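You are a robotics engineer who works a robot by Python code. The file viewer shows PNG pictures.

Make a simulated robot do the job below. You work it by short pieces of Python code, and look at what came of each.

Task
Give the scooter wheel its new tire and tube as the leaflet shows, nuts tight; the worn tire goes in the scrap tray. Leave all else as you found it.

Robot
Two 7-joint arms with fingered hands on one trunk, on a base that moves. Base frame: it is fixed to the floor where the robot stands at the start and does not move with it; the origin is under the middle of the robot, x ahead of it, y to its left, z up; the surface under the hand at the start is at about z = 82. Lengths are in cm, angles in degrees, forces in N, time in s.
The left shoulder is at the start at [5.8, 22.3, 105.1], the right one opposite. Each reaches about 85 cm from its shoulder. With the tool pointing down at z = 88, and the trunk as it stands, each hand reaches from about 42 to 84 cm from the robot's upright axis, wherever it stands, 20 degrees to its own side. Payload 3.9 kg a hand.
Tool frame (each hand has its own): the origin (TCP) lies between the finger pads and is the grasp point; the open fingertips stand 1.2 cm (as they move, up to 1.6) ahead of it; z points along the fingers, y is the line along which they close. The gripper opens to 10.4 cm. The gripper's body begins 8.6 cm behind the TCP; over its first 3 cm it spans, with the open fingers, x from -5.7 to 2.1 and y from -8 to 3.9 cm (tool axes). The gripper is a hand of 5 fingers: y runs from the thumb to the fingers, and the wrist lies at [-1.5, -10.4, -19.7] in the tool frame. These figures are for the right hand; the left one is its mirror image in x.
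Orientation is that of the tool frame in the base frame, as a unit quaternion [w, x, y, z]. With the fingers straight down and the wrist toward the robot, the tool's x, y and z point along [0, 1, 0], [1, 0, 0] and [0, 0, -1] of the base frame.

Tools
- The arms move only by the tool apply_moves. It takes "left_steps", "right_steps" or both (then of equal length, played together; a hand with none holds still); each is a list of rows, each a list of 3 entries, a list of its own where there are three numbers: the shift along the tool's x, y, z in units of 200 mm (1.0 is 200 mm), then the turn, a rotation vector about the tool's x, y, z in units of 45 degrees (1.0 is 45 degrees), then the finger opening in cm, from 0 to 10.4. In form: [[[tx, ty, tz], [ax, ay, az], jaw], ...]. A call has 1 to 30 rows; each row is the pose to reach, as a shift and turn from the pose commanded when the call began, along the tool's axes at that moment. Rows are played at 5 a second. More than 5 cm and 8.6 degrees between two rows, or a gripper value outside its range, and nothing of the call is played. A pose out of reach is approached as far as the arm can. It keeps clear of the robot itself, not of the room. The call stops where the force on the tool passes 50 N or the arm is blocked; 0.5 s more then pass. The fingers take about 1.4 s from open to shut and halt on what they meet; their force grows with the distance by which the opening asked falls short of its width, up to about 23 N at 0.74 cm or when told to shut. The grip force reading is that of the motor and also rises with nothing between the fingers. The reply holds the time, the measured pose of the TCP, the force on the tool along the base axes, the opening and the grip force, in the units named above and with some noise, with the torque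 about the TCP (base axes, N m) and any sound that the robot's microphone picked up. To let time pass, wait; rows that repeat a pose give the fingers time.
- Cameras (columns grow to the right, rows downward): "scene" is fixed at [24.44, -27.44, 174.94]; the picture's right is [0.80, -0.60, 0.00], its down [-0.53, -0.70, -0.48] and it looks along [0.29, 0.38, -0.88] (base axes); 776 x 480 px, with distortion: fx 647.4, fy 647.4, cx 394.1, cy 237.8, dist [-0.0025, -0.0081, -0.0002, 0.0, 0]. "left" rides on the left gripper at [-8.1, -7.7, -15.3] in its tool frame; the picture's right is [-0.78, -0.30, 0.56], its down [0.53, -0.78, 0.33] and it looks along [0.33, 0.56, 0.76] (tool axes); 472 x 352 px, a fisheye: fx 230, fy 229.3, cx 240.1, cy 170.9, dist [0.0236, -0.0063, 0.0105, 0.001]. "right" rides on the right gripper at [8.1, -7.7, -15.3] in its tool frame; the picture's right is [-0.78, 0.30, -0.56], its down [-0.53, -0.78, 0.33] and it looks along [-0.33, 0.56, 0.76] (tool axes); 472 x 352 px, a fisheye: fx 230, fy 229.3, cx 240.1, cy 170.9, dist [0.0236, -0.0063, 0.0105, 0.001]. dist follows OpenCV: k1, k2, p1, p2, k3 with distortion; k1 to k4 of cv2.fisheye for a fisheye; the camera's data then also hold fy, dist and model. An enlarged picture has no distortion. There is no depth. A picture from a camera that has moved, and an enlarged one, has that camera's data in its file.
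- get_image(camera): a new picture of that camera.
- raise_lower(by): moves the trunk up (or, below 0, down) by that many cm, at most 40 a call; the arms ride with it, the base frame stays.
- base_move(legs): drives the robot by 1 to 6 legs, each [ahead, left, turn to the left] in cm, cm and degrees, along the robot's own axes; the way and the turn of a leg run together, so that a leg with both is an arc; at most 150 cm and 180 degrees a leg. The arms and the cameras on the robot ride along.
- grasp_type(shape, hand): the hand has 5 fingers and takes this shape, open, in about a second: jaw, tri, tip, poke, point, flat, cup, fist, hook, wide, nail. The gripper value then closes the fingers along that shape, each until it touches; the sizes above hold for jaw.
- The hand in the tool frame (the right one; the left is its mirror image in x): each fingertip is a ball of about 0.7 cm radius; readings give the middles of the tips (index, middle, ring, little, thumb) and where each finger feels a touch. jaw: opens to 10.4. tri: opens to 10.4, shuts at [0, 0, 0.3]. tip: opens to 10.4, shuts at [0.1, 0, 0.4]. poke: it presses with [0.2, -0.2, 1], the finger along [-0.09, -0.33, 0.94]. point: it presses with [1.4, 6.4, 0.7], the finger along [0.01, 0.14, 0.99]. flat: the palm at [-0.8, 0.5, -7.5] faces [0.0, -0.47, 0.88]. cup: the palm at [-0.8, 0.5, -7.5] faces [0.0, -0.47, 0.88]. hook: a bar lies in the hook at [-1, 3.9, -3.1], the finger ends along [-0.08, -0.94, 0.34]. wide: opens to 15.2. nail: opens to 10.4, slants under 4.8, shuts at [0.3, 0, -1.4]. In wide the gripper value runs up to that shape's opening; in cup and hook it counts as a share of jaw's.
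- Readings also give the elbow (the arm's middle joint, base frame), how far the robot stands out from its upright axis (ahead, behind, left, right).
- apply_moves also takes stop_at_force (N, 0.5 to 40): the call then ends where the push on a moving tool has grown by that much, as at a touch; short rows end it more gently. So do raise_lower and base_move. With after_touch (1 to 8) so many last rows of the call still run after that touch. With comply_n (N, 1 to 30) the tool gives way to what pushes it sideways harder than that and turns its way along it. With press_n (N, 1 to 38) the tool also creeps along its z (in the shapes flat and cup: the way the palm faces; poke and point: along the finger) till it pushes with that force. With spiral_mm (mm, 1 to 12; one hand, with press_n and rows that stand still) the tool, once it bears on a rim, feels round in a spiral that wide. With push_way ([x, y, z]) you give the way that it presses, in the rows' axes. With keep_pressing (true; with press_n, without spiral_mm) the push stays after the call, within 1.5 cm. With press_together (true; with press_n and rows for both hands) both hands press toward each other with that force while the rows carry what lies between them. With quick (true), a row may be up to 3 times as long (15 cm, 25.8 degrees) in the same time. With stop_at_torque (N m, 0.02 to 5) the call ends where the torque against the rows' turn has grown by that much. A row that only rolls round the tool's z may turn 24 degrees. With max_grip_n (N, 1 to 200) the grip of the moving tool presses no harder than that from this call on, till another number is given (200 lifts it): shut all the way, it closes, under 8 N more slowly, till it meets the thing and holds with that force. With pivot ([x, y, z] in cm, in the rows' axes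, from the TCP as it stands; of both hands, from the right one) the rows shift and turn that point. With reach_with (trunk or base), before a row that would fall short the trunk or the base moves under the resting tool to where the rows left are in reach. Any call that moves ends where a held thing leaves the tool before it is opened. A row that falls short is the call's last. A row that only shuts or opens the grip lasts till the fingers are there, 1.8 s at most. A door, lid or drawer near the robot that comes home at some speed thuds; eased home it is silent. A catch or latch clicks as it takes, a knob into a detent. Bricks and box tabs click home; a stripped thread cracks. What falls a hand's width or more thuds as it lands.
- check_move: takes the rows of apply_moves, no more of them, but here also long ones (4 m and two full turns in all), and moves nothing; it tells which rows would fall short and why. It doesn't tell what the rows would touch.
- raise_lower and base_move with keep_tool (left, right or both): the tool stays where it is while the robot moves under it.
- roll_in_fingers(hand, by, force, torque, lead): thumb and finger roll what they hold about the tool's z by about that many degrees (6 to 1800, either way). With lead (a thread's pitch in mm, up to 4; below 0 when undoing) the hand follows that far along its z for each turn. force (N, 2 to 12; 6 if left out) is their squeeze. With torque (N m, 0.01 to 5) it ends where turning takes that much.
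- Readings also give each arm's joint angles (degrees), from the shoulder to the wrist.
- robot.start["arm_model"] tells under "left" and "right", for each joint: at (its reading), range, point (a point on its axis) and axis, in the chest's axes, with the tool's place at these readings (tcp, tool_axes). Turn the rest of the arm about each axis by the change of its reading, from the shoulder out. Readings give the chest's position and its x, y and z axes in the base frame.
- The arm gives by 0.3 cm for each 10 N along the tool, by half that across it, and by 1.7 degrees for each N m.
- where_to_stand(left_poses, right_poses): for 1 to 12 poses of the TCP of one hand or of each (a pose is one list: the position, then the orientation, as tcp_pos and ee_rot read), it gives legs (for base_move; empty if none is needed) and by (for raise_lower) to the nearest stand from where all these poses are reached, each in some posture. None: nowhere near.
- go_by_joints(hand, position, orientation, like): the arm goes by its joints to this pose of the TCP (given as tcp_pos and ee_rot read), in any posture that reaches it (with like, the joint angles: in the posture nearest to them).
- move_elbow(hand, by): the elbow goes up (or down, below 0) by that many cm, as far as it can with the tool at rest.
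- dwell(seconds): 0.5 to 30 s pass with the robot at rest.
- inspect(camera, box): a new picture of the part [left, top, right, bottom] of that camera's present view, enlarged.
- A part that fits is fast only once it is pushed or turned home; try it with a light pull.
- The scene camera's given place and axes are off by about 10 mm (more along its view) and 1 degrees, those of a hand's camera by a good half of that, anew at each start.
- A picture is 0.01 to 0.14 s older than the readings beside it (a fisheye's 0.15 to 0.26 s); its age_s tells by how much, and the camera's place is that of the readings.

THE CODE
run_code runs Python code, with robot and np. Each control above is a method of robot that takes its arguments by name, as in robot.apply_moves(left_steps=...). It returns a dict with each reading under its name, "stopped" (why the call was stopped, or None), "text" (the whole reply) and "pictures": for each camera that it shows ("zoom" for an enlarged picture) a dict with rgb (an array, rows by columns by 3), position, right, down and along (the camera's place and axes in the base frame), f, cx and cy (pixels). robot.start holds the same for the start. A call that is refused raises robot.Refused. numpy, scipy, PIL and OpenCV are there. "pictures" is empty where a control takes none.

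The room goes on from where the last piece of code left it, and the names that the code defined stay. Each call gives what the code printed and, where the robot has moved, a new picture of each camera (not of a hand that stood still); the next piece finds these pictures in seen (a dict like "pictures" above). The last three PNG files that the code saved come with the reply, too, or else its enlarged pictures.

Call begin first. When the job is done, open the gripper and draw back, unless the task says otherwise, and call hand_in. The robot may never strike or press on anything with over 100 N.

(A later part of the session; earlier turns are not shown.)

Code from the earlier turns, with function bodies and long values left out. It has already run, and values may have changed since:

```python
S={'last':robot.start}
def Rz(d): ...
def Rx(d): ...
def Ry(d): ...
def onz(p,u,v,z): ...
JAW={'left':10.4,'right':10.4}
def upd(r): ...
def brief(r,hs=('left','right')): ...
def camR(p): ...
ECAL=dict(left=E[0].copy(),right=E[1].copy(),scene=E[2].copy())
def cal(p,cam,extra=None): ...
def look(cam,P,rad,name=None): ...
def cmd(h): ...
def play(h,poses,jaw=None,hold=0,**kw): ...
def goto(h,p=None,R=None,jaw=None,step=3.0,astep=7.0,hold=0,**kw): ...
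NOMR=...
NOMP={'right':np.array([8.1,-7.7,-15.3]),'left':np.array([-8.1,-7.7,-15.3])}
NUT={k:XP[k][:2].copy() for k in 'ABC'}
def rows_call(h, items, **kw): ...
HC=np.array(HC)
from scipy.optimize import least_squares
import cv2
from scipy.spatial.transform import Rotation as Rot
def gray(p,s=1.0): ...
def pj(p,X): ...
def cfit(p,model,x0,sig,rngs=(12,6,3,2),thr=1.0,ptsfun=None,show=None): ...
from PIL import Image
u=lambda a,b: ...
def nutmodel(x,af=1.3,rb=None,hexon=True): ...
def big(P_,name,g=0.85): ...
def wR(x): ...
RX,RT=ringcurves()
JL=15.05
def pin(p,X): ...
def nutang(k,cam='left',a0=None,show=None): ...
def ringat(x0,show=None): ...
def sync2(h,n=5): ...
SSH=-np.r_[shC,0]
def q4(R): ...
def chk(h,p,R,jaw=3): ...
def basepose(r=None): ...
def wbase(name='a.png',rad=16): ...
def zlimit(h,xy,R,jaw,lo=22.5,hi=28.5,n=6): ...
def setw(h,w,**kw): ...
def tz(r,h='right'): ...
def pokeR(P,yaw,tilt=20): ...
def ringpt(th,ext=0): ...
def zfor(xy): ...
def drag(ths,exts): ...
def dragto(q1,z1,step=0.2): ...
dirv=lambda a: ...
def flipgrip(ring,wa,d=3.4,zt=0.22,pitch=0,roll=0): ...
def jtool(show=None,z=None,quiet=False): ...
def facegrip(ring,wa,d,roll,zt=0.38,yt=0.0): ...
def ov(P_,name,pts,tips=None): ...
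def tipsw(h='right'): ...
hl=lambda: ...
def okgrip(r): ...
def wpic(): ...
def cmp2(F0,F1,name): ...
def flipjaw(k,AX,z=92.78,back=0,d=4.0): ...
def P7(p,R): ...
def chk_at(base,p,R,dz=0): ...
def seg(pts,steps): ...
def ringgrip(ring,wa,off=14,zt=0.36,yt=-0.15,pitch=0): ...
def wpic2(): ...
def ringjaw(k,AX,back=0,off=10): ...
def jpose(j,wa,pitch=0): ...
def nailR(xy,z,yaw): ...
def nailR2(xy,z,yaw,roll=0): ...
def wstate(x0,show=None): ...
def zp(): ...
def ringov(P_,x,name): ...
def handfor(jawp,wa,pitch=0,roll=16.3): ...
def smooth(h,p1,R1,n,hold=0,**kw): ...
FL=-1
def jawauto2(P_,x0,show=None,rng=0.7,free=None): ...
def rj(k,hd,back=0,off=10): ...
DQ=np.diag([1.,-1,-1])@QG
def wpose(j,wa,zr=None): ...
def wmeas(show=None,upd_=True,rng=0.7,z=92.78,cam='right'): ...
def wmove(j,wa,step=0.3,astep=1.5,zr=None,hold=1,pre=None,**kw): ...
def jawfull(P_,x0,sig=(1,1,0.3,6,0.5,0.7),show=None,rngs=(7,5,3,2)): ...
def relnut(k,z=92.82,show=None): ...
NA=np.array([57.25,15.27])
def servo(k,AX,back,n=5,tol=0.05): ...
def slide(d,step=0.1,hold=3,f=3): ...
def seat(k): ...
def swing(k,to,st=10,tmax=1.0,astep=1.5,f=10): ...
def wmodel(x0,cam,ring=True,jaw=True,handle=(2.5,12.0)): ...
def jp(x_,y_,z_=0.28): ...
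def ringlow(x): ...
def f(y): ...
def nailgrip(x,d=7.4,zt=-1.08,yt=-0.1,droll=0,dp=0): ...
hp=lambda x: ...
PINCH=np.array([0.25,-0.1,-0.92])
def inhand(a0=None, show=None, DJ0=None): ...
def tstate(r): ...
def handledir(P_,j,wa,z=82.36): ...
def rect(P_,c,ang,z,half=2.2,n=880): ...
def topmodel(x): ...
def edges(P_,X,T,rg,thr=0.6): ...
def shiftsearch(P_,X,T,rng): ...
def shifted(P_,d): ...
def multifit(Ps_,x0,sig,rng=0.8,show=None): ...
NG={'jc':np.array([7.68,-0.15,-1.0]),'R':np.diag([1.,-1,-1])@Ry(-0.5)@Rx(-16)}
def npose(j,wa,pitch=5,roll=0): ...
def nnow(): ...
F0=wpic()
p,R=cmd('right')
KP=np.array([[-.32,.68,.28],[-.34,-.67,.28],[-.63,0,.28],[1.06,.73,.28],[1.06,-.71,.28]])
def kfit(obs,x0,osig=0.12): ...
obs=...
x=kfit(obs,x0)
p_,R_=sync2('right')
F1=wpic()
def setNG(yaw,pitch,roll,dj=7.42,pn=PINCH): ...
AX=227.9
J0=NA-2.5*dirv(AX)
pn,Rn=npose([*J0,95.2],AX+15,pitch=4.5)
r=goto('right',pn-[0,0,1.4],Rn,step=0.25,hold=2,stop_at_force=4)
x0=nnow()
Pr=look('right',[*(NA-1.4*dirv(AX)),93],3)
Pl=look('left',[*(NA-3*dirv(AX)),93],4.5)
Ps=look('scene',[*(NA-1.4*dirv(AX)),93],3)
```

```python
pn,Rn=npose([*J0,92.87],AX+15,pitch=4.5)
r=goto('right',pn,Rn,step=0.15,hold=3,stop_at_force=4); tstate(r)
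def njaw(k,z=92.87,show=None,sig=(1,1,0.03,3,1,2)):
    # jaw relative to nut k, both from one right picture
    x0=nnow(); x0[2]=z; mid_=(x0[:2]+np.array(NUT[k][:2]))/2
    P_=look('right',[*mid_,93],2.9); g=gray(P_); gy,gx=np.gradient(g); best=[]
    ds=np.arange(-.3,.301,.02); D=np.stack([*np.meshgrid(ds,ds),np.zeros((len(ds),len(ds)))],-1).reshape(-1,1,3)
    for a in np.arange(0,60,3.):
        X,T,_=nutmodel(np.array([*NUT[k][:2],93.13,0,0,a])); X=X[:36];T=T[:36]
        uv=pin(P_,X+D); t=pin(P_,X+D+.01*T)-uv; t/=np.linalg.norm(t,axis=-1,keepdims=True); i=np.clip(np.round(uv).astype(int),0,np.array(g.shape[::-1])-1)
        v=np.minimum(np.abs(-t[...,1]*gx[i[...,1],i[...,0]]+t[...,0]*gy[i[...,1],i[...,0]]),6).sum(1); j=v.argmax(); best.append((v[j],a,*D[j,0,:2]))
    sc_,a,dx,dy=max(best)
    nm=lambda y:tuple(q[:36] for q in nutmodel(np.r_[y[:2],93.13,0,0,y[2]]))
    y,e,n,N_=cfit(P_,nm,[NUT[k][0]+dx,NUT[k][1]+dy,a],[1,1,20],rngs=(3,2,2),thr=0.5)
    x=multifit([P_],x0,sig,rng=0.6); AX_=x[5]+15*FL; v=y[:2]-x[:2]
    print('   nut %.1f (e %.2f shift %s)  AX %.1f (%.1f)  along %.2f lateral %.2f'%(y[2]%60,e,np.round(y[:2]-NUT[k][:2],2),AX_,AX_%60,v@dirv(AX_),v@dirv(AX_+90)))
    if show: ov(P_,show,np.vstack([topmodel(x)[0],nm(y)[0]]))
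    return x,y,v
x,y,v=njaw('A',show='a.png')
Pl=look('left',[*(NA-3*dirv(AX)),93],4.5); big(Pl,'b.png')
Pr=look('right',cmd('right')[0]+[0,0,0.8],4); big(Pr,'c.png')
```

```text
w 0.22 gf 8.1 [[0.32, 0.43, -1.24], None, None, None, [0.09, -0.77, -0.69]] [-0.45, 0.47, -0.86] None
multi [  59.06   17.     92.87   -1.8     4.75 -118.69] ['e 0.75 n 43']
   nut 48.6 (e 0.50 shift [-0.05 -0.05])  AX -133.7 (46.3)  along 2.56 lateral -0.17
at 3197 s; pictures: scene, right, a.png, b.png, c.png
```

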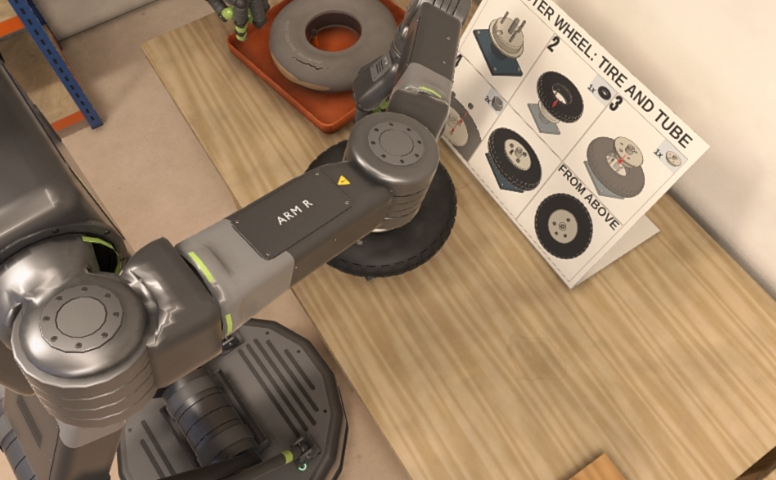

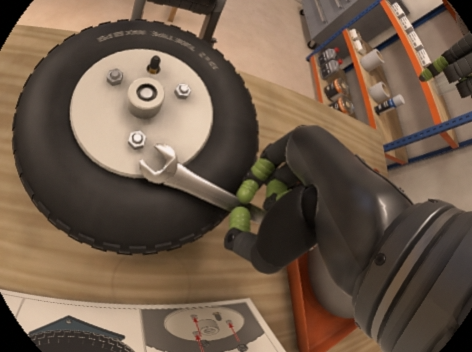

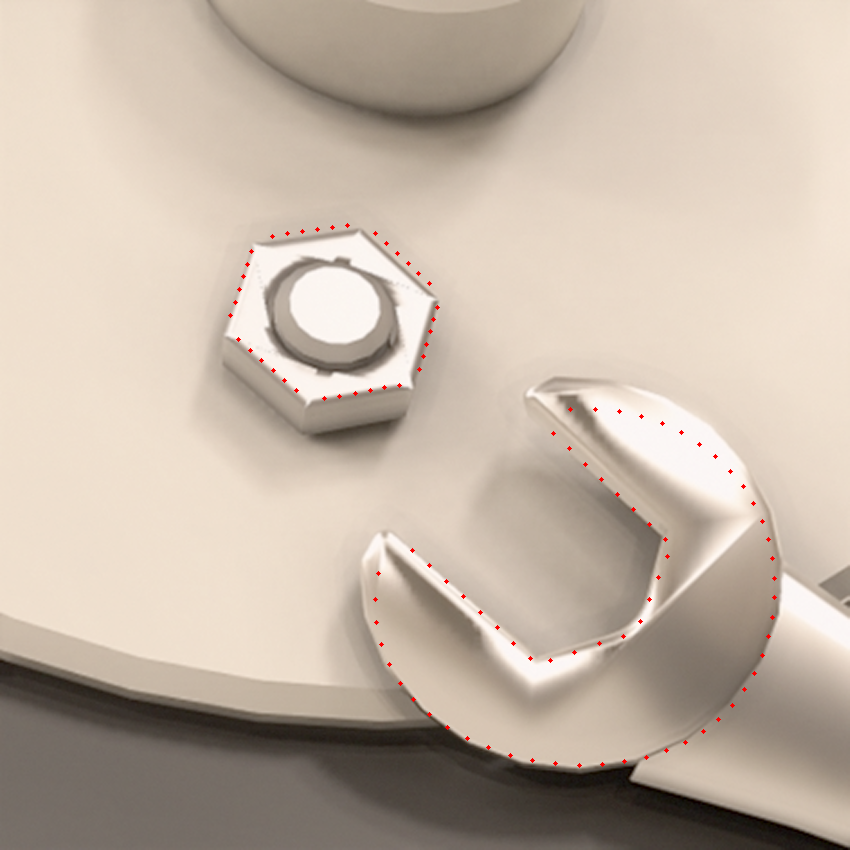

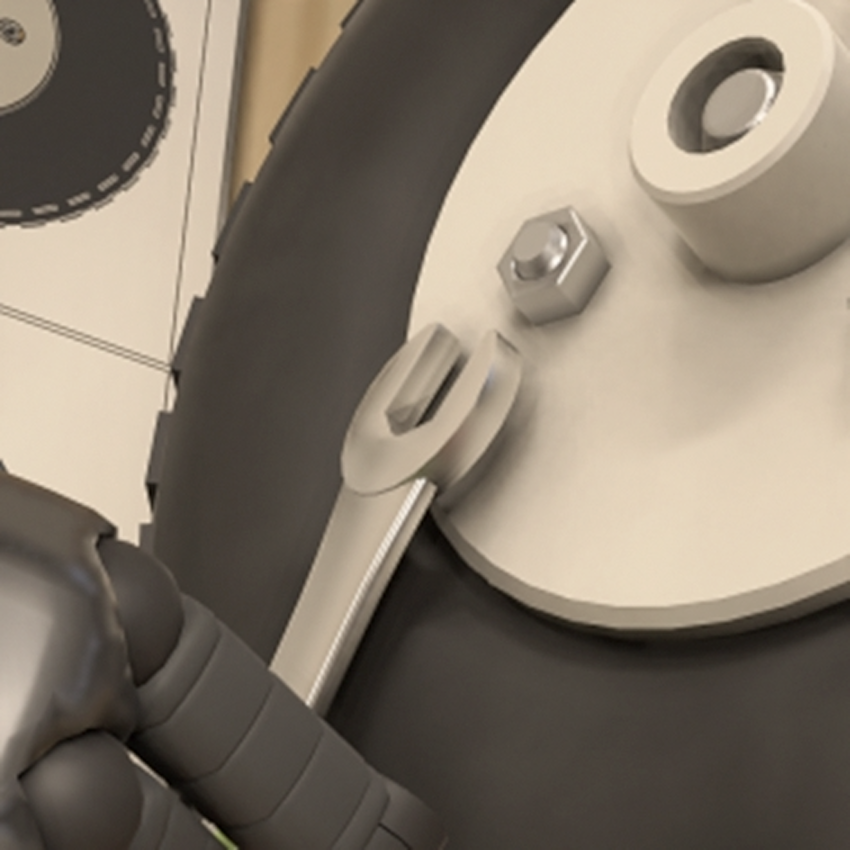

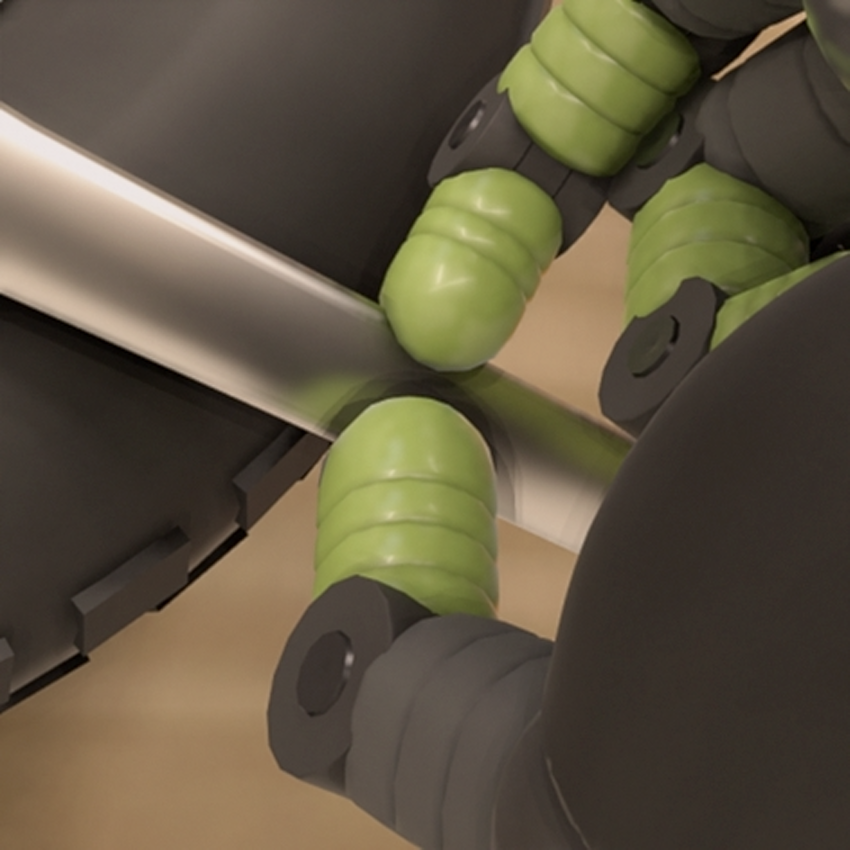

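```python
p,R=cmd('right'); r=rows_call('right',[(p,R,0)]*3,max_grip_n=5); tstate(r)
pts=[]
for th,rr,hd in ((15,5.65,63),(8,6.0,65),(-5,6.1,68),(-20,6.1,70),(-33,6.1,71),(-45,6.05,72)):
    pts.append(npose([*(HC[:2]+rr*dirv(th)),92.95],hd+180,pitch=4.0,roll=4))
print([chk('right',*q,0) for q in pts[::2]])
path=seg([cmd('right')]+pts,[0.3]*6)
r=play('right',path,None,2); tstate(r); brief(r,['right'])
Pl=look('left',[59,16,93],8); big(Pl,'b.png')
Pr=look('right',[59,14.5,93],6); big(Pr,'c.png')
```

```text
w 0.32 gf 5.7 [[0.34, 0.39, -1.18], None, None, None, [0.22, -0.76, -0.63]] [0.05, -0.18, -0.49] None
['OK', 'OK', 'OK']
w 0.18 gf 5.0 [[0.36, 0.3, -0.77], None, None, None, [0.35, -0.74, -0.86]] [-0.54, 0.03, -0.91] None
right pos [60.4  18.36 92.45] z [ 0.19  -0.141 -0.972] yaw 160.1 F [-0.2, -0.7, -0.8] T [0.02, 0.02, 0.01] w 0.18 gf 5.0 J [77.5, 10.3, -89.8, 62.7, 101.5, -92.6, -106.2]
t 3203.0 stopped None ['right_touch: [[0.36, 0.3, -0.77], -, -, -, [0.35, -0.74, -0.86]]']
at 3203 s; pictures: scene, right, b.png, c.png
```

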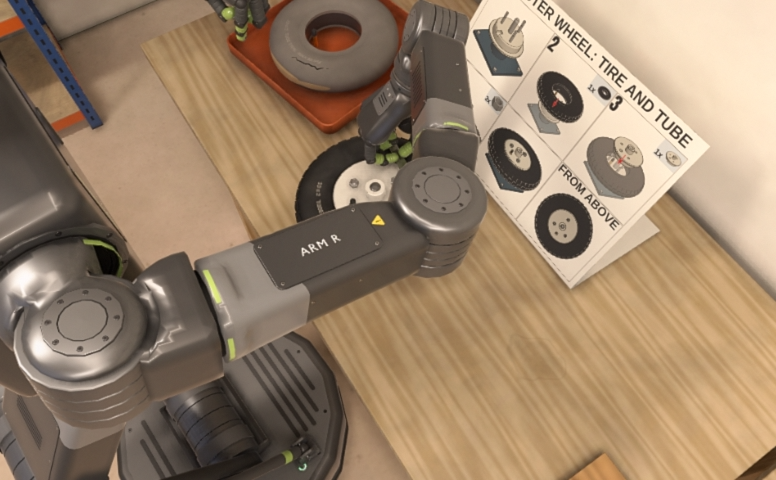

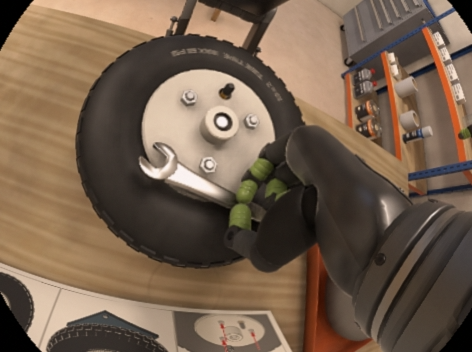

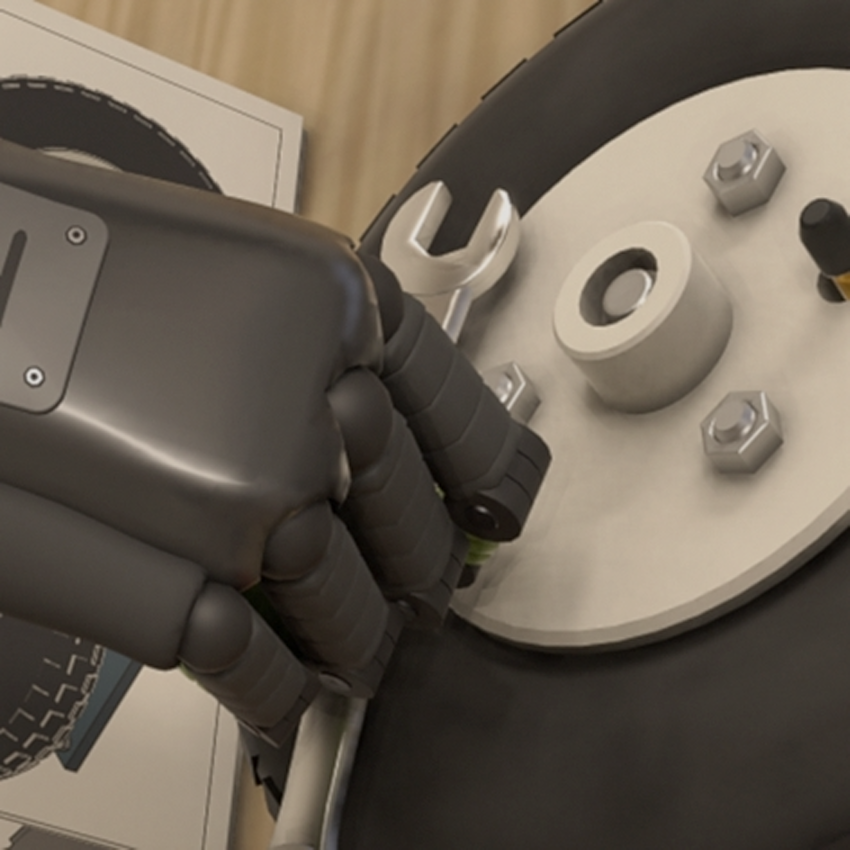

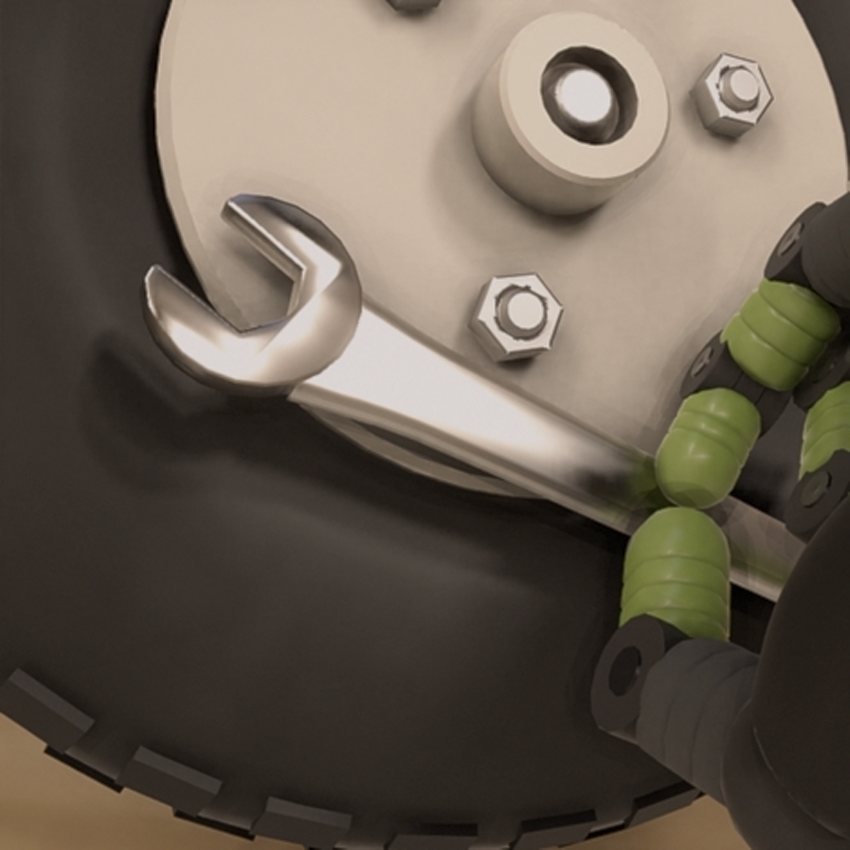

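```python
PINCH2=np.array([0.3,-0.2,-0.75])
p,R=cmd('right'); c=p+R@PINCH2; print(c)
setNG(0.5,0,2,pn=PINCH2); print(nnow())
Rn=Rz(251)@Ry(1)@NG['R'].T
r=smooth('right',c+[0,0,0.7]-Rn@PINCH2,Rn,10,hold=2); tstate(r)
F0=wpic(); r=upd(robot.dwell(seconds=5)); tstate(r); F1=wpic(); cmp2(F0,F1,'c.png')
x0=nnow(); print(x0)
Pr=look('right',x0[:3],2.4); Pl=look('left',x0[:3],2.4); big(Pr,'a.png'); big(Pl,'b.png')
```

```text
[60.282 18.266 93.328]
NG [ 7.72  -0.265 -0.75 ]
[  57.726   11.317   93.808   15.022   -3.706 -110.189]
w 0.0 gf 5.8 [[0.21, 0.05, -0.7], None, None, None, [0.27, -0.49, -1.01]] [0.25, -0.22, -0.67] None
w 0.0 gf 4.9 [[0.1, -0.01, -0.93], None, None, None, [0.31, -0.22, -1.25]] [0.01, -0.03, -0.62] None
[  57.866   11.251   93.898    0.       1.    -109.   ]
at 3211 s; pictures: scene, right, c.png, a.png, b.png
```

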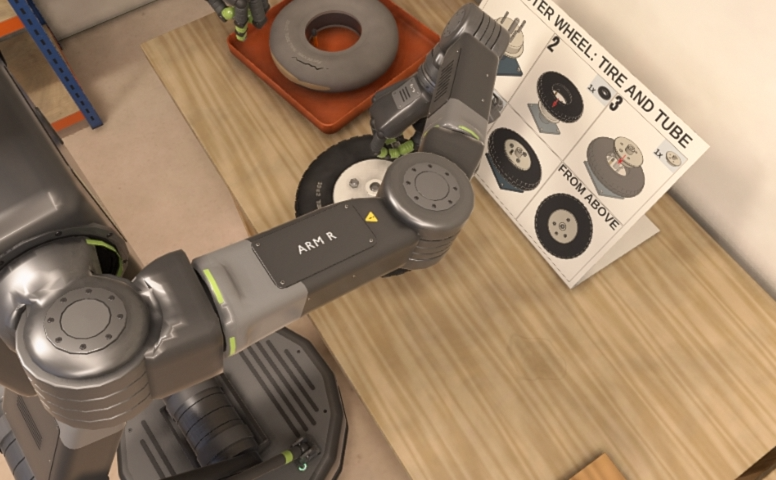

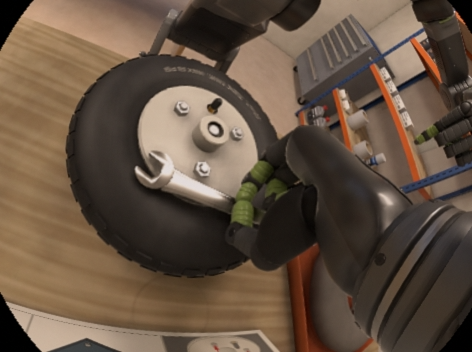

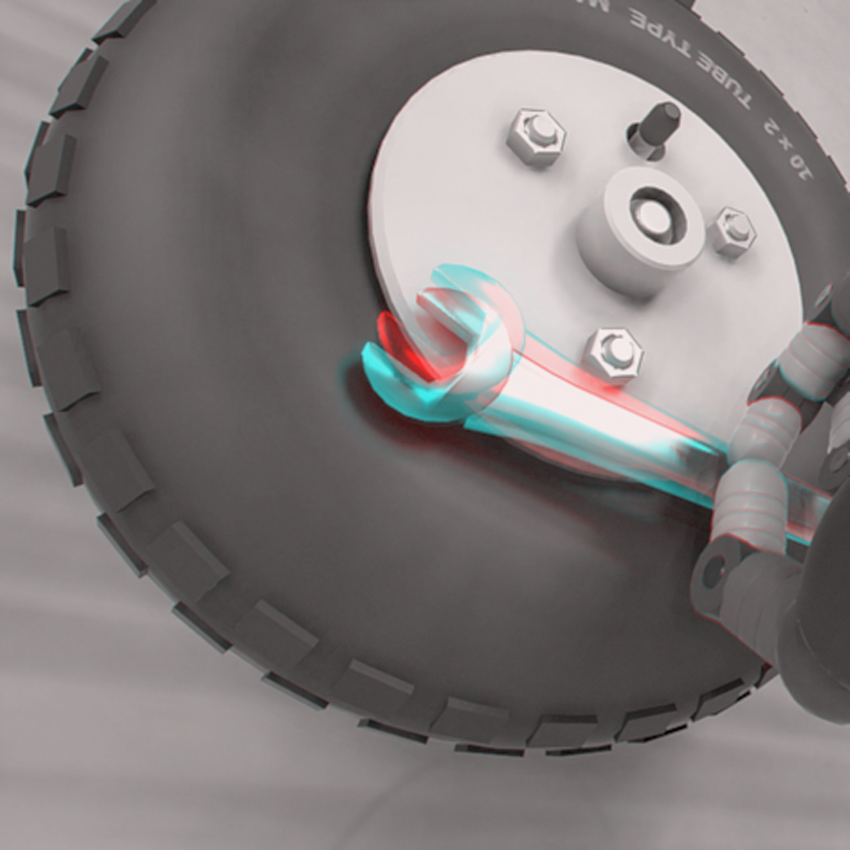

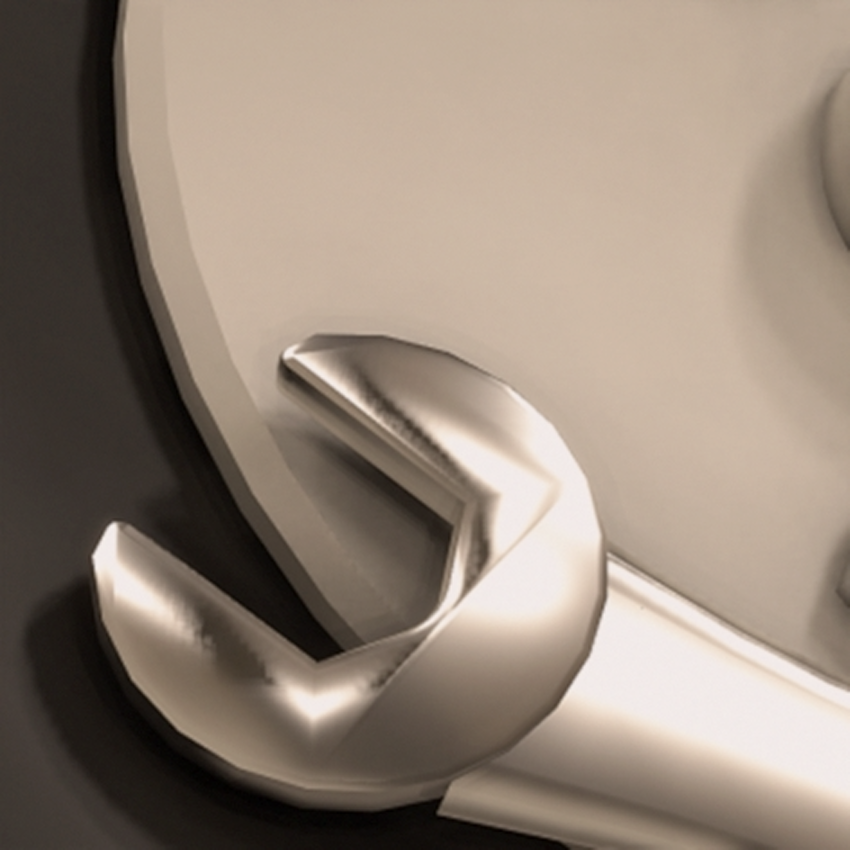

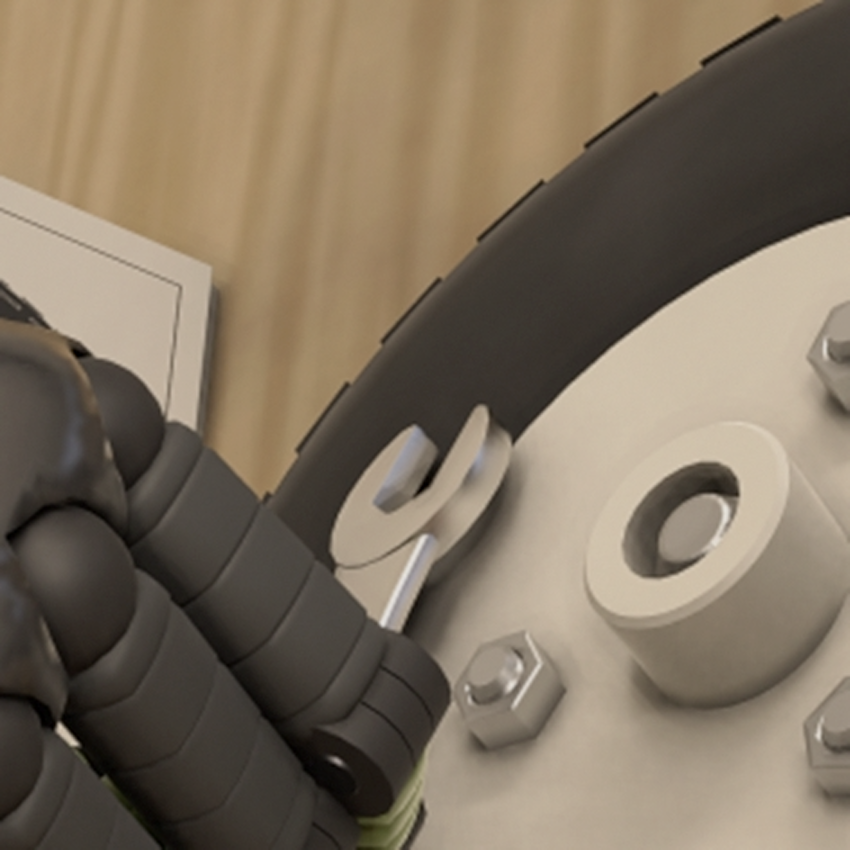

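```python
p,R=cmd('right')
r=goto('right',p-[0,0,0.6],R,step=0.15,hold=3,stop_at_force=3); tstate(r)
for i in range(8):
    F=r.get('right_mean force')
    if r['stopped'] or (F and F[2]>0.3): break
    p,R=cmd('right'); r=goto('right',p-[0,0,0.1],R,hold=4,stop_at_force=3); print(np.round(cmd('right')[0],2),end=' '); tstate(r)
p,R=cmd('right')
r=rows_call('right',[(p+[0,0,0.05],R,w) for w in (0.4,0.8,1.2,1.6,2.0,2.0)]); tstate(r)
r=upd(robot.dwell(seconds=1.5)); tstate(r)
Pr=look('right',[59,14.5,93],6); big(Pr,'a.png')
```

```text
w 0.0 gf 5.1 [[0.1, -0.01, -0.8], None, None, None, [0.33, -0.46, -1.1]] [0.15, -0.1, -0.36] None
[60.17 18.64 92.59] w 0.0 gf 5.2 [[0.14, 0.0, -0.73], None, None, None, [0.3, -0.36, -1.04]] [0.09, 0.61, -0.38] None
[60.17 18.64 92.49] w 0.0 gf 4.8 [[0.1, 0.0, -0.78], None, None, None, [0.29, -0.45, -1.2]] [0.31, -0.02, -0.07] None
[60.17 18.64 92.39] w 0.0 gf 4.9 [[0.06, -0.06, -0.83], None, None, None, [0.33, -0.42, -1.16]] [-0.17, -0.65, -0.44] None
[60.17 18.64 92.29] w 0.0 gf 5.3 [[0.09, -0.02, -0.71], None, None, None, [0.33, -0.39, -1.07]] [0.37, -0.16, -0.02] None
[60.17 18.64 92.19] w 0.0 gf 5.0 [[0.07, -0.01, -0.8], None, None, None, [0.31, -0.44, -1.07]] [-0.05, -0.17, -0.73] None
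[60.17 18.64 92.09] w 0.0 gf 4.9 [[0.13, -0.06, -0.84], None, None, None, [0.21, -0.46, -1.13]] [-0.03, -0.03, 0.03] None
[60.17 18.64 91.99] w 0.0 gf 4.9 [[0.11, -0.04, -0.81], None, None, None, [0.31, -0.5, -1.06]] [-0.12, 0.01, -0.3] None
[60.17 18.64 91.89] w 0.0 gf 4.5 [[0.13, 0.01, -0.86], None, None, None, [0.39, -0.43, -1.09]] [0.05, -0.35, -0.01] None
w 2.09 gf 0.1 None [-0.1, 0.26, 0.22] None
w 2.09 gf 0.0 None [0.01, 0.19, 0.11] None
at 3225 s; pictures: scene, right, a.png
```

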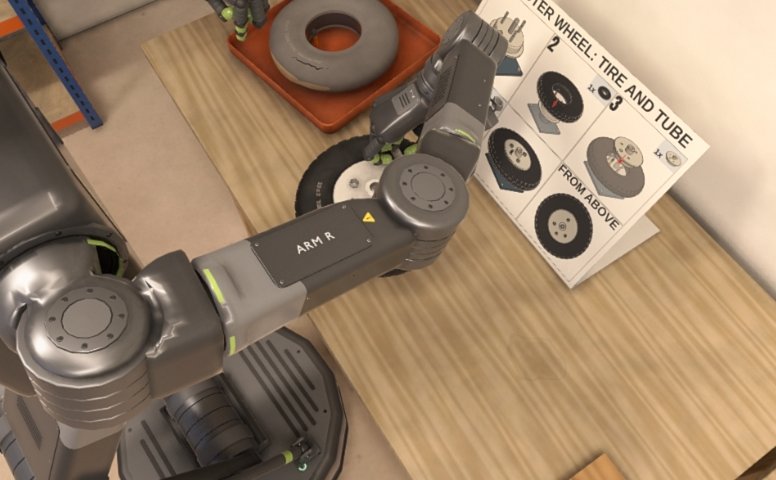

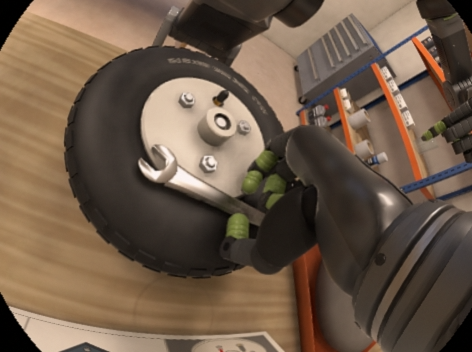

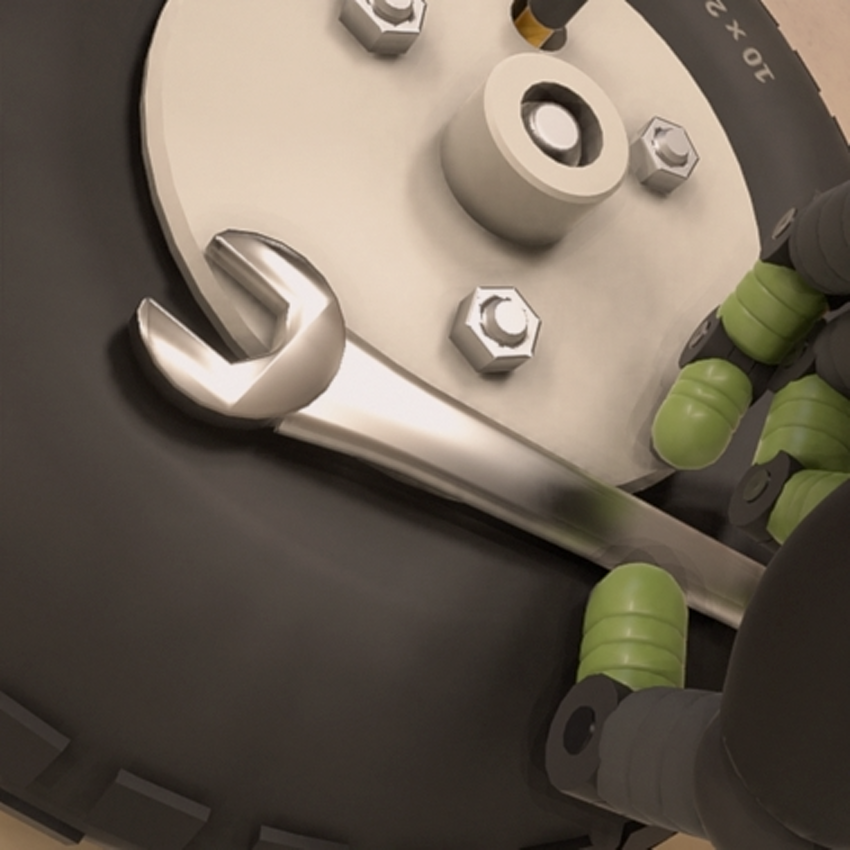

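```python
p,R=cmd('right')
r=goto('right',p+[0,0,1.5],R,step=0.3); r=goto('right',p+[0,0,5],R,step=1.5)
P=look('right',[58.3,11.2,92.8],2.6); xj=multifit([P],[58.3,11.2,92.76,0,-0.5,252],[1,1,0.02,1,0.5,3],show='a.png')
r=upd(robot.grasp_type(shape='tri',hand='right')); JAW['right']=r['right_gripper_width']; sync2('right',3); r=setw('right',2.9)
rg=xj[:2]-JL*dirv(xj[5]); print(rg)
pg,Rg=ringgrip([*rg,92.66],xj[5],off=10,zt=0.34,yt=-0.18); print(chk('right',pg+[0,0,2.5],Rg),chk('right',pg,Rg))
r=goto('right',pg+[0,0,2.5],Rg,step=1.5,astep=5,hold=2); brief(r,['right'])
x=ringat([*rg,92.75,0,0,xj[5]],'b.png')
P=look('right',xj[:3],2.6); xj=multifit([P],xj,[1,1,0.02,1,0.5,3]); print(np.degrees(np.arctan2(*(xj[:2]-x[:2])[::-1]))%360,np.linalg.norm(xj[:2]-x[:2]))
```

```text
multi [ 58.37  11.14  92.76  -4.02  -0.45 254.11] ['e 0.68 n 54']
[62.487 25.616]
OK T-5.0
right pos [62.42 25.73 95.58] z [-0.05   0.011 -0.999] yaw 154.3 F [-0.2, 0.7, -0.6] T [0.02, 0.02, 0.01] w 2.96 gf 0.0 J [78.3, -13.6, -82.0, 14.6, 108.9, -105.3, -123.6]
t 3232.5 stopped None []
ring [ 62.41  25.52  92.83   0.07  -0.77 255.2 ] e 0.06 36
multi [ 58.55  11.09  92.75  -2.72  -1.02 255.95] ['e 0.55 n 59']
255.00802040727842 14.933657211481847
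at 3232 s; pictures: scene, right, a.png, b.png
```

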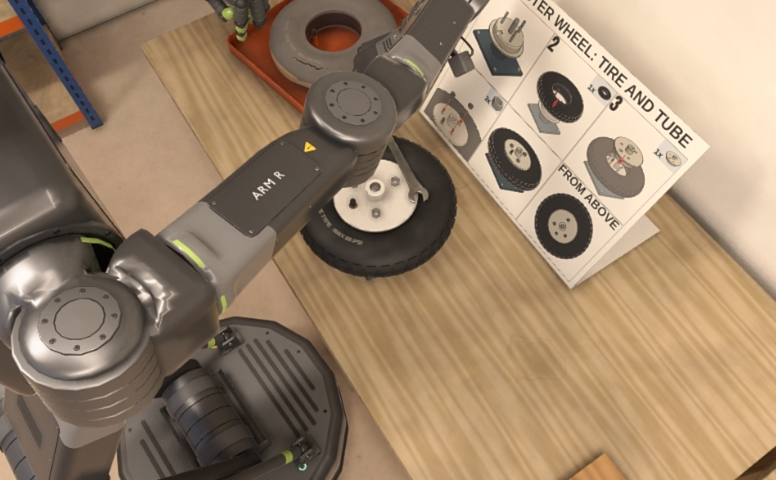

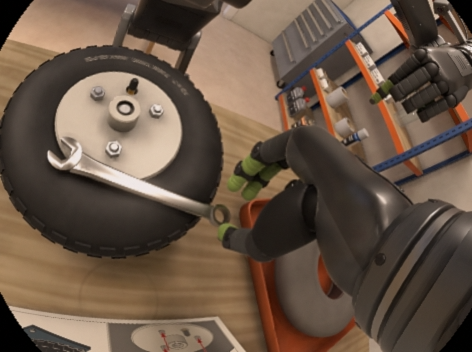

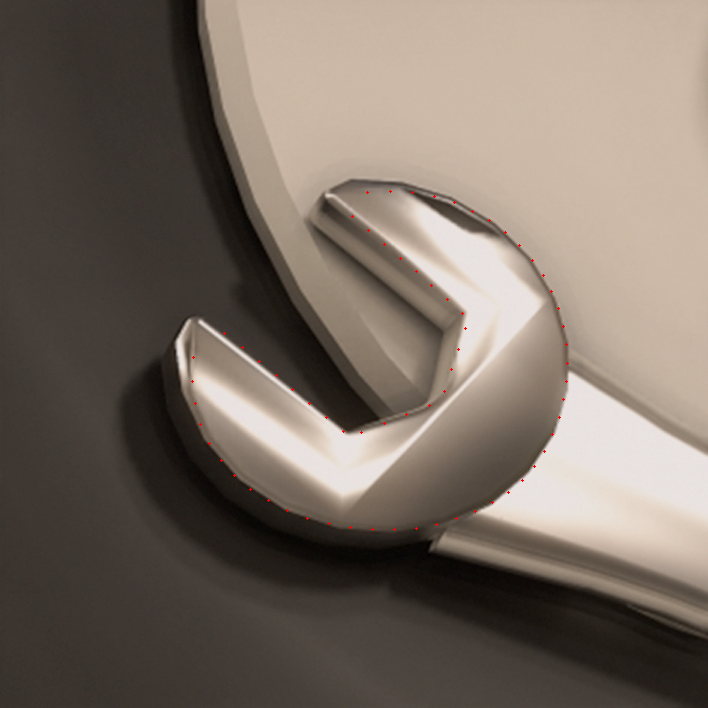

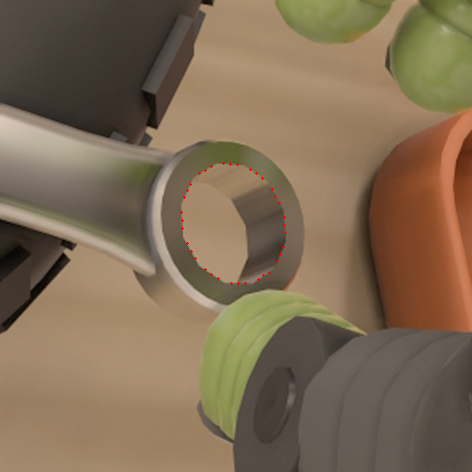

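```python
b_=basepose(); print(b_,S['last']['trunk travel left (down, up)'],S['last']['chest position'])
tests=[('A',63,2.6),('A',3,0),('A',-60,0),('A',-112,0),('C',108,2.6),('C',60,0),('C',5,0),('B',-51,2.6),('B',-135,0)]
for base,dz in (([13.95,22.3,0.6],-6),([13.95,22.3,0.6],-12),([13.95,30,0.6],0),([13.95,30,0.6],-6),([13.95,36,0.6],0),([13.95,36,0.6],-5),([13.95,42,0.6],0)):
    print(base,dz,[chk_at(base,*rj(k,hd,bk),dz=dz)[:8] for k,hd,bk in tests])
```

```text
[13.95 22.3   0.6 ] [-37.2, 1.9] [11.28, 22.47, 125.9]
[13.95, 22.3, 0.6] -6 ['T-15.0', 'OK', 'OK', 'P', 'T-5.0', 'OK', 'OK', 'OK', 'T-25.0']
[13.95, 22.3, 0.6] -12 ['x(base 1', 'OK', 'OK', 'P', 'OK', 'OK', 'OK', 'OK', 'T-20.0']
[13.95, 30, 0.6] 0 ['T-5.0', 'OK', 'OK', 'P', 'OK', 'OK', 'OK', 'OK', 'T-35.0']
[13.95, 30, 0.6] -6 ['OK', 'OK', 'OK', 'P', 'OK', 'OK', 'OK', 'OK', 'T-30.0']
[13.95, 36, 0.6] 0 ['OK', 'OK', 'OK', 'P', 'OK', 'OK', 'OK', 'OK', 'T-35.0']
[13.95, 36, 0.6] -5 ['OK', 'OK', 'OK', 'P', 'OK', 'OK', 'OK', 'OK', 'T-30.0']
[13.95, 42, 0.6] 0 ['OK', 'OK', 'OK', 'P', 'OK', 'OK', 'OK', 'OK', 'P']
at 3232 s; pictures: scene
```

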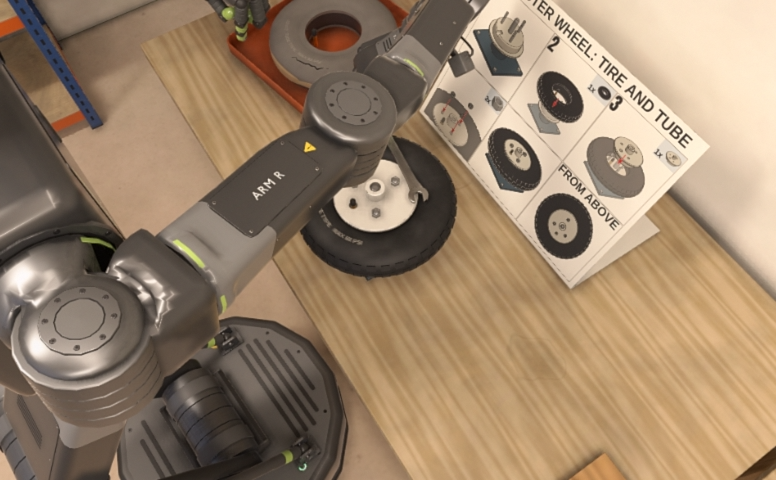

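```python
Pf=cal(robot.get_image(camera='scene')['pictures']['scene'],'scene')
print('leg foot',onz(Pf,254,246,0),'table corner',onz(Pf,143,45,82),'front edge',onz(Pf,300,290,82))
for q in ((240,317),(290,330),(325,365),(345,415)): print('plate',onz(Pf,*q,12),onz(Pf,*q,20))
Pl=robot.get_image(camera='left')['pictures']['left']; Image.fromarray(cv2.resize(Pl['rgb'],None,fx=2,fy=2,interpolation=cv2.INTER_CUBIC)).save('a.png')
Z=robot.inspect(camera='scene',box=[120,130,400,400])['pictures']['zoom']; Image.fromarray(Z['rgb']).save('b.png')
```

```text
leg foot [45.543 71.154  0.   ] table corner [41.757 76.176 82.   ] front edge [37.215 13.894 82.   ]
plate [29.718 48.263 12.   ] [29.45  44.548 20.   ]
plate [38.372 36.952 12.   ] [37.681 33.79  20.   ]
plate [40.318 23.373 12.   ] [39.532 20.875 20.   ]
plate [36.974  9.741 12.   ] [36.352  7.91  20.   ]
at 3232 s; pictures: a.png, b.png
```

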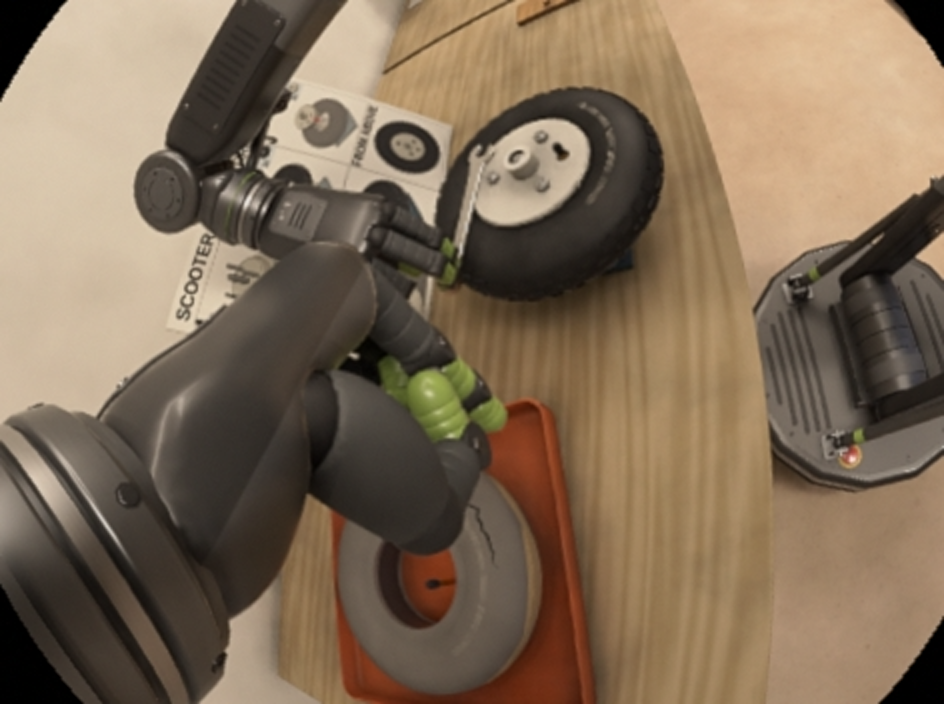

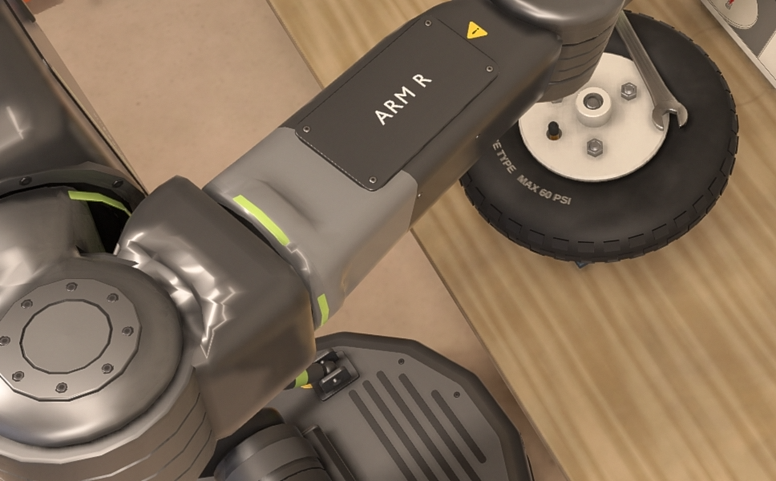

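```python
print('rack foot',onz(Pf,95,127,0))
p,R=cmd('right'); r=goto('right',p+[-1,0,2],R,step=1)
r=upd(robot.base_move(legs=[[0,13,0]])); print(r['stopped'],r['robot x, y, heading']); sync2('right'); sync2('left',3); b_=basepose()
pg,Rg=ringgrip([62.41,25.52,92.68],255,off=10,zt=0.34,yt=-0.18)
r=goto('right',pg+[0,0,4.5],Rg,step=2); r=goto('right',pg+[0,0,2.0],Rg,step=1,hold=2); brief(r)
x=ringat([62.41,25.52,92.8,0,0,255],'b.png')
P=look('right',xj[:3],2.6); xj=multifit([P],xj,[1,1,0.02,1,0.5,3]); print(np.degrees(np.arctan2(*(xj[:2]-x[:2])[::-1]))%360,np.linalg.norm(xj[:2]-x[:2]))
for k in 'ABC': nutang(k,'right')
```

```text
rack foot [ 26.734 143.128   0.   ]
None [13.75, 35.21, 0.5]
left pos [ 49.92  55.78 105.85] z [ 0.004  0.003 -1.   ] yaw -69.5 F [-0.1, -0.3, 0.0] T [-0.04, 0.0, -0.01] w 0.0 gf 0.0 J [59.8, 69.1, -55.0, 123.6, 96.8, -65.9, -20.4]
right pos [62.19 25.6  95.13] z [-0.049  0.009 -0.999] yaw 154.8 F [0.1, 0.6, -0.5] T [-0.02, 0.01, 0.02] w 2.96 gf 0.1 J [76.4, 12.8, -83.4, 45.2, 111.7, -104.7, -119.8]
t 3238.5 stopped None []
ring [ 62.4   25.56  92.87   0.13  -0.65 255.13] e 0.02 36
multi [ 58.51  11.13  92.75  -2.42  -1.94 255.37] ['e 0.52 n 58']
254.89959629292548 14.945630785343345
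nut A angle 48.5 shift [ 0.15 -0.01] e 0.71 30 score 84
nut B angle 55.2 shift [0.17 0.01] e 0.56 33 score 90
nut C angle 33.2 shift [ 0.19 -0.03] e 0.15 29 score 90
at 3239 s; pictures: scene, right, left, b.png
```

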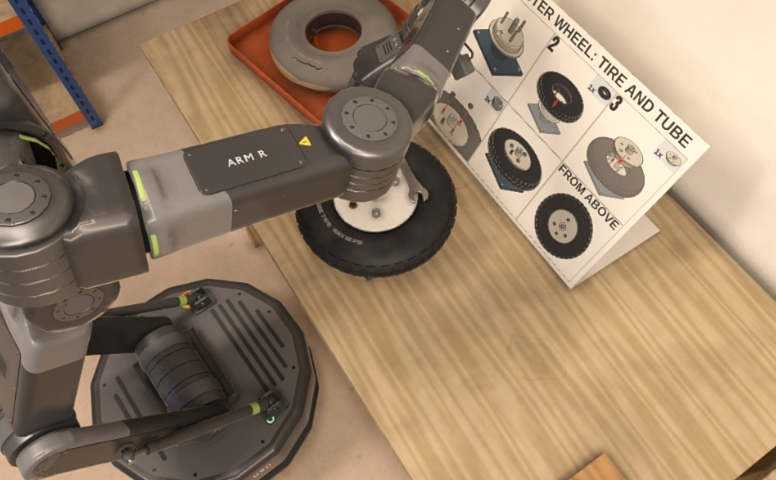

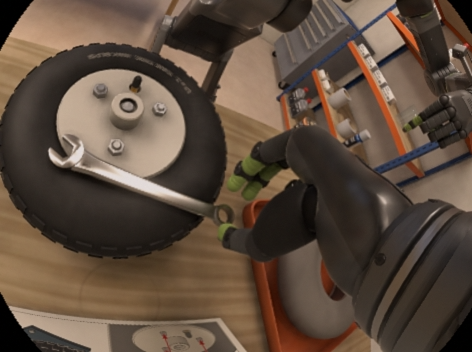

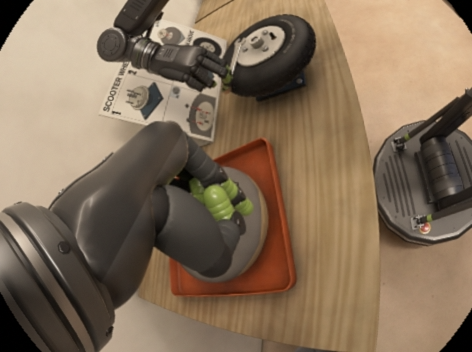

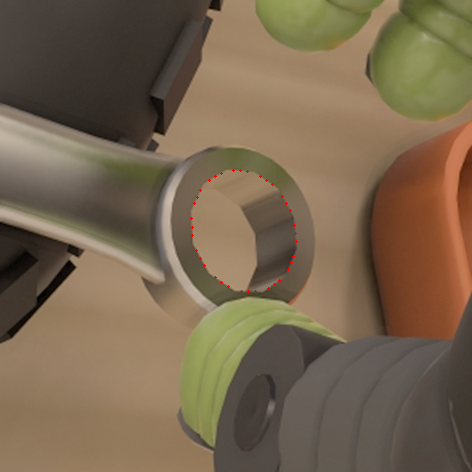

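```python
def ringgrip2(ring,wa,off=10,g=(-0.08,-0.02,0.34)):
    R_=Rz(wa-off)@DQ; return np.array(ring)-R_@np.array(g),R_
sync2('right',5)
pg,Rg=ringgrip2([62.38,25.55,92.70],255)
r=goto('right',pg+[0,0,1.2],Rg,step=0.5,astep=2,hold=1)
r=goto('right',pg,Rg,step=0.2,hold=3,stop_at_force=3); tstate(r)
def ringtool(x0,show=None):
    P_=cal(robot.inspect(camera='right',box=[212,185,256,229])['pictures']['zoom'],'right')
    Rt=camR(P_)@Rot.from_rotvec(-ECAL['right'][3:],degrees=True).as_matrix()@NOMR['right'].T
    pt=np.array(P_['position'])-camR(P_)@ECAL['right'][:3]-Rt@NOMP['right']; D=np.diag([1.,-1,-1])
    def mod(x):
        R_=D@wR(x); return (RX@R_.T+x[:3])@Rt.T+pt,RT@(Rt@R_).T,np.zeros(len(RX))
    x0=np.array(x0,float); X,T,_=mod(x0); d,v=shiftsearch(P_,X,T,0.5); dd=(X.mean(0)-P_['position'])@P_['along']
    x1=x0.copy(); x1[:3]+=Rt.T@(d[0]*np.array(P_['right'])+d[1]*np.array(P_['down']))*dd/P_['f']
    x,e,n,N_=cfit(P_,mod,x1,[1,1,0.15,4,3,3],rngs=(5,3,2,2),thr=0.5,show=show); print('  ring in tool',np.round(x,2),'e %.2f'%e,n); return x
xr=ringtool([-0.08,0,0.3,2.8,0,10],'a.png')
p,R=cmd('right')
r=rows_call('right',[(p,R,w) for w in (2.5,2.1,1.75,1.75,1.75)],max_grip_n=200); tstate(r); xr=ringtool(xr)
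r=rows_call('right',[(p,R,1.35)]*6); tstate(r); print(r['right_fingertips']); xr=ringtool(xr,'b.png')
```

```text
w 2.96 gf 0.0 None [0.24, -0.2, -0.12] None
  ring in tool [ 0.01 -0.05  0.2   2.94 -0.45 10.32] e 0.06 35
w 1.82 gf 2.6 [[0.67, 1.08, 0.28], [-0.52, 1.1, 0.32], None, None, [0.1, -0.7, 0.2]] [0.1, 0.03, 0.0] None
  ring in tool [ 0.15  0.06  0.17  3.07 -0.93 10.73] e 0.20 35
w 1.55 gf 3.8 [[0.81, 0.99, 0.31], [-0.43, 1.07, 0.4], None, None, [0.16, -0.68, 0.3]] [-0.41, 0.15, 0.4] None
[[0.86, 1.58, 0.32], [-0.79, 1.35, 0.3], [-2.5, -0.47, -6.38], [-3.65, -0.57, -6.87], [-0.07, -1.3, 0.18]]
  ring in tool [ 0.23  0.02  0.21  2.95 -0.8  11.03] e 0.02 36
at 3246 s; pictures: scene, right, a.png, b.png
```

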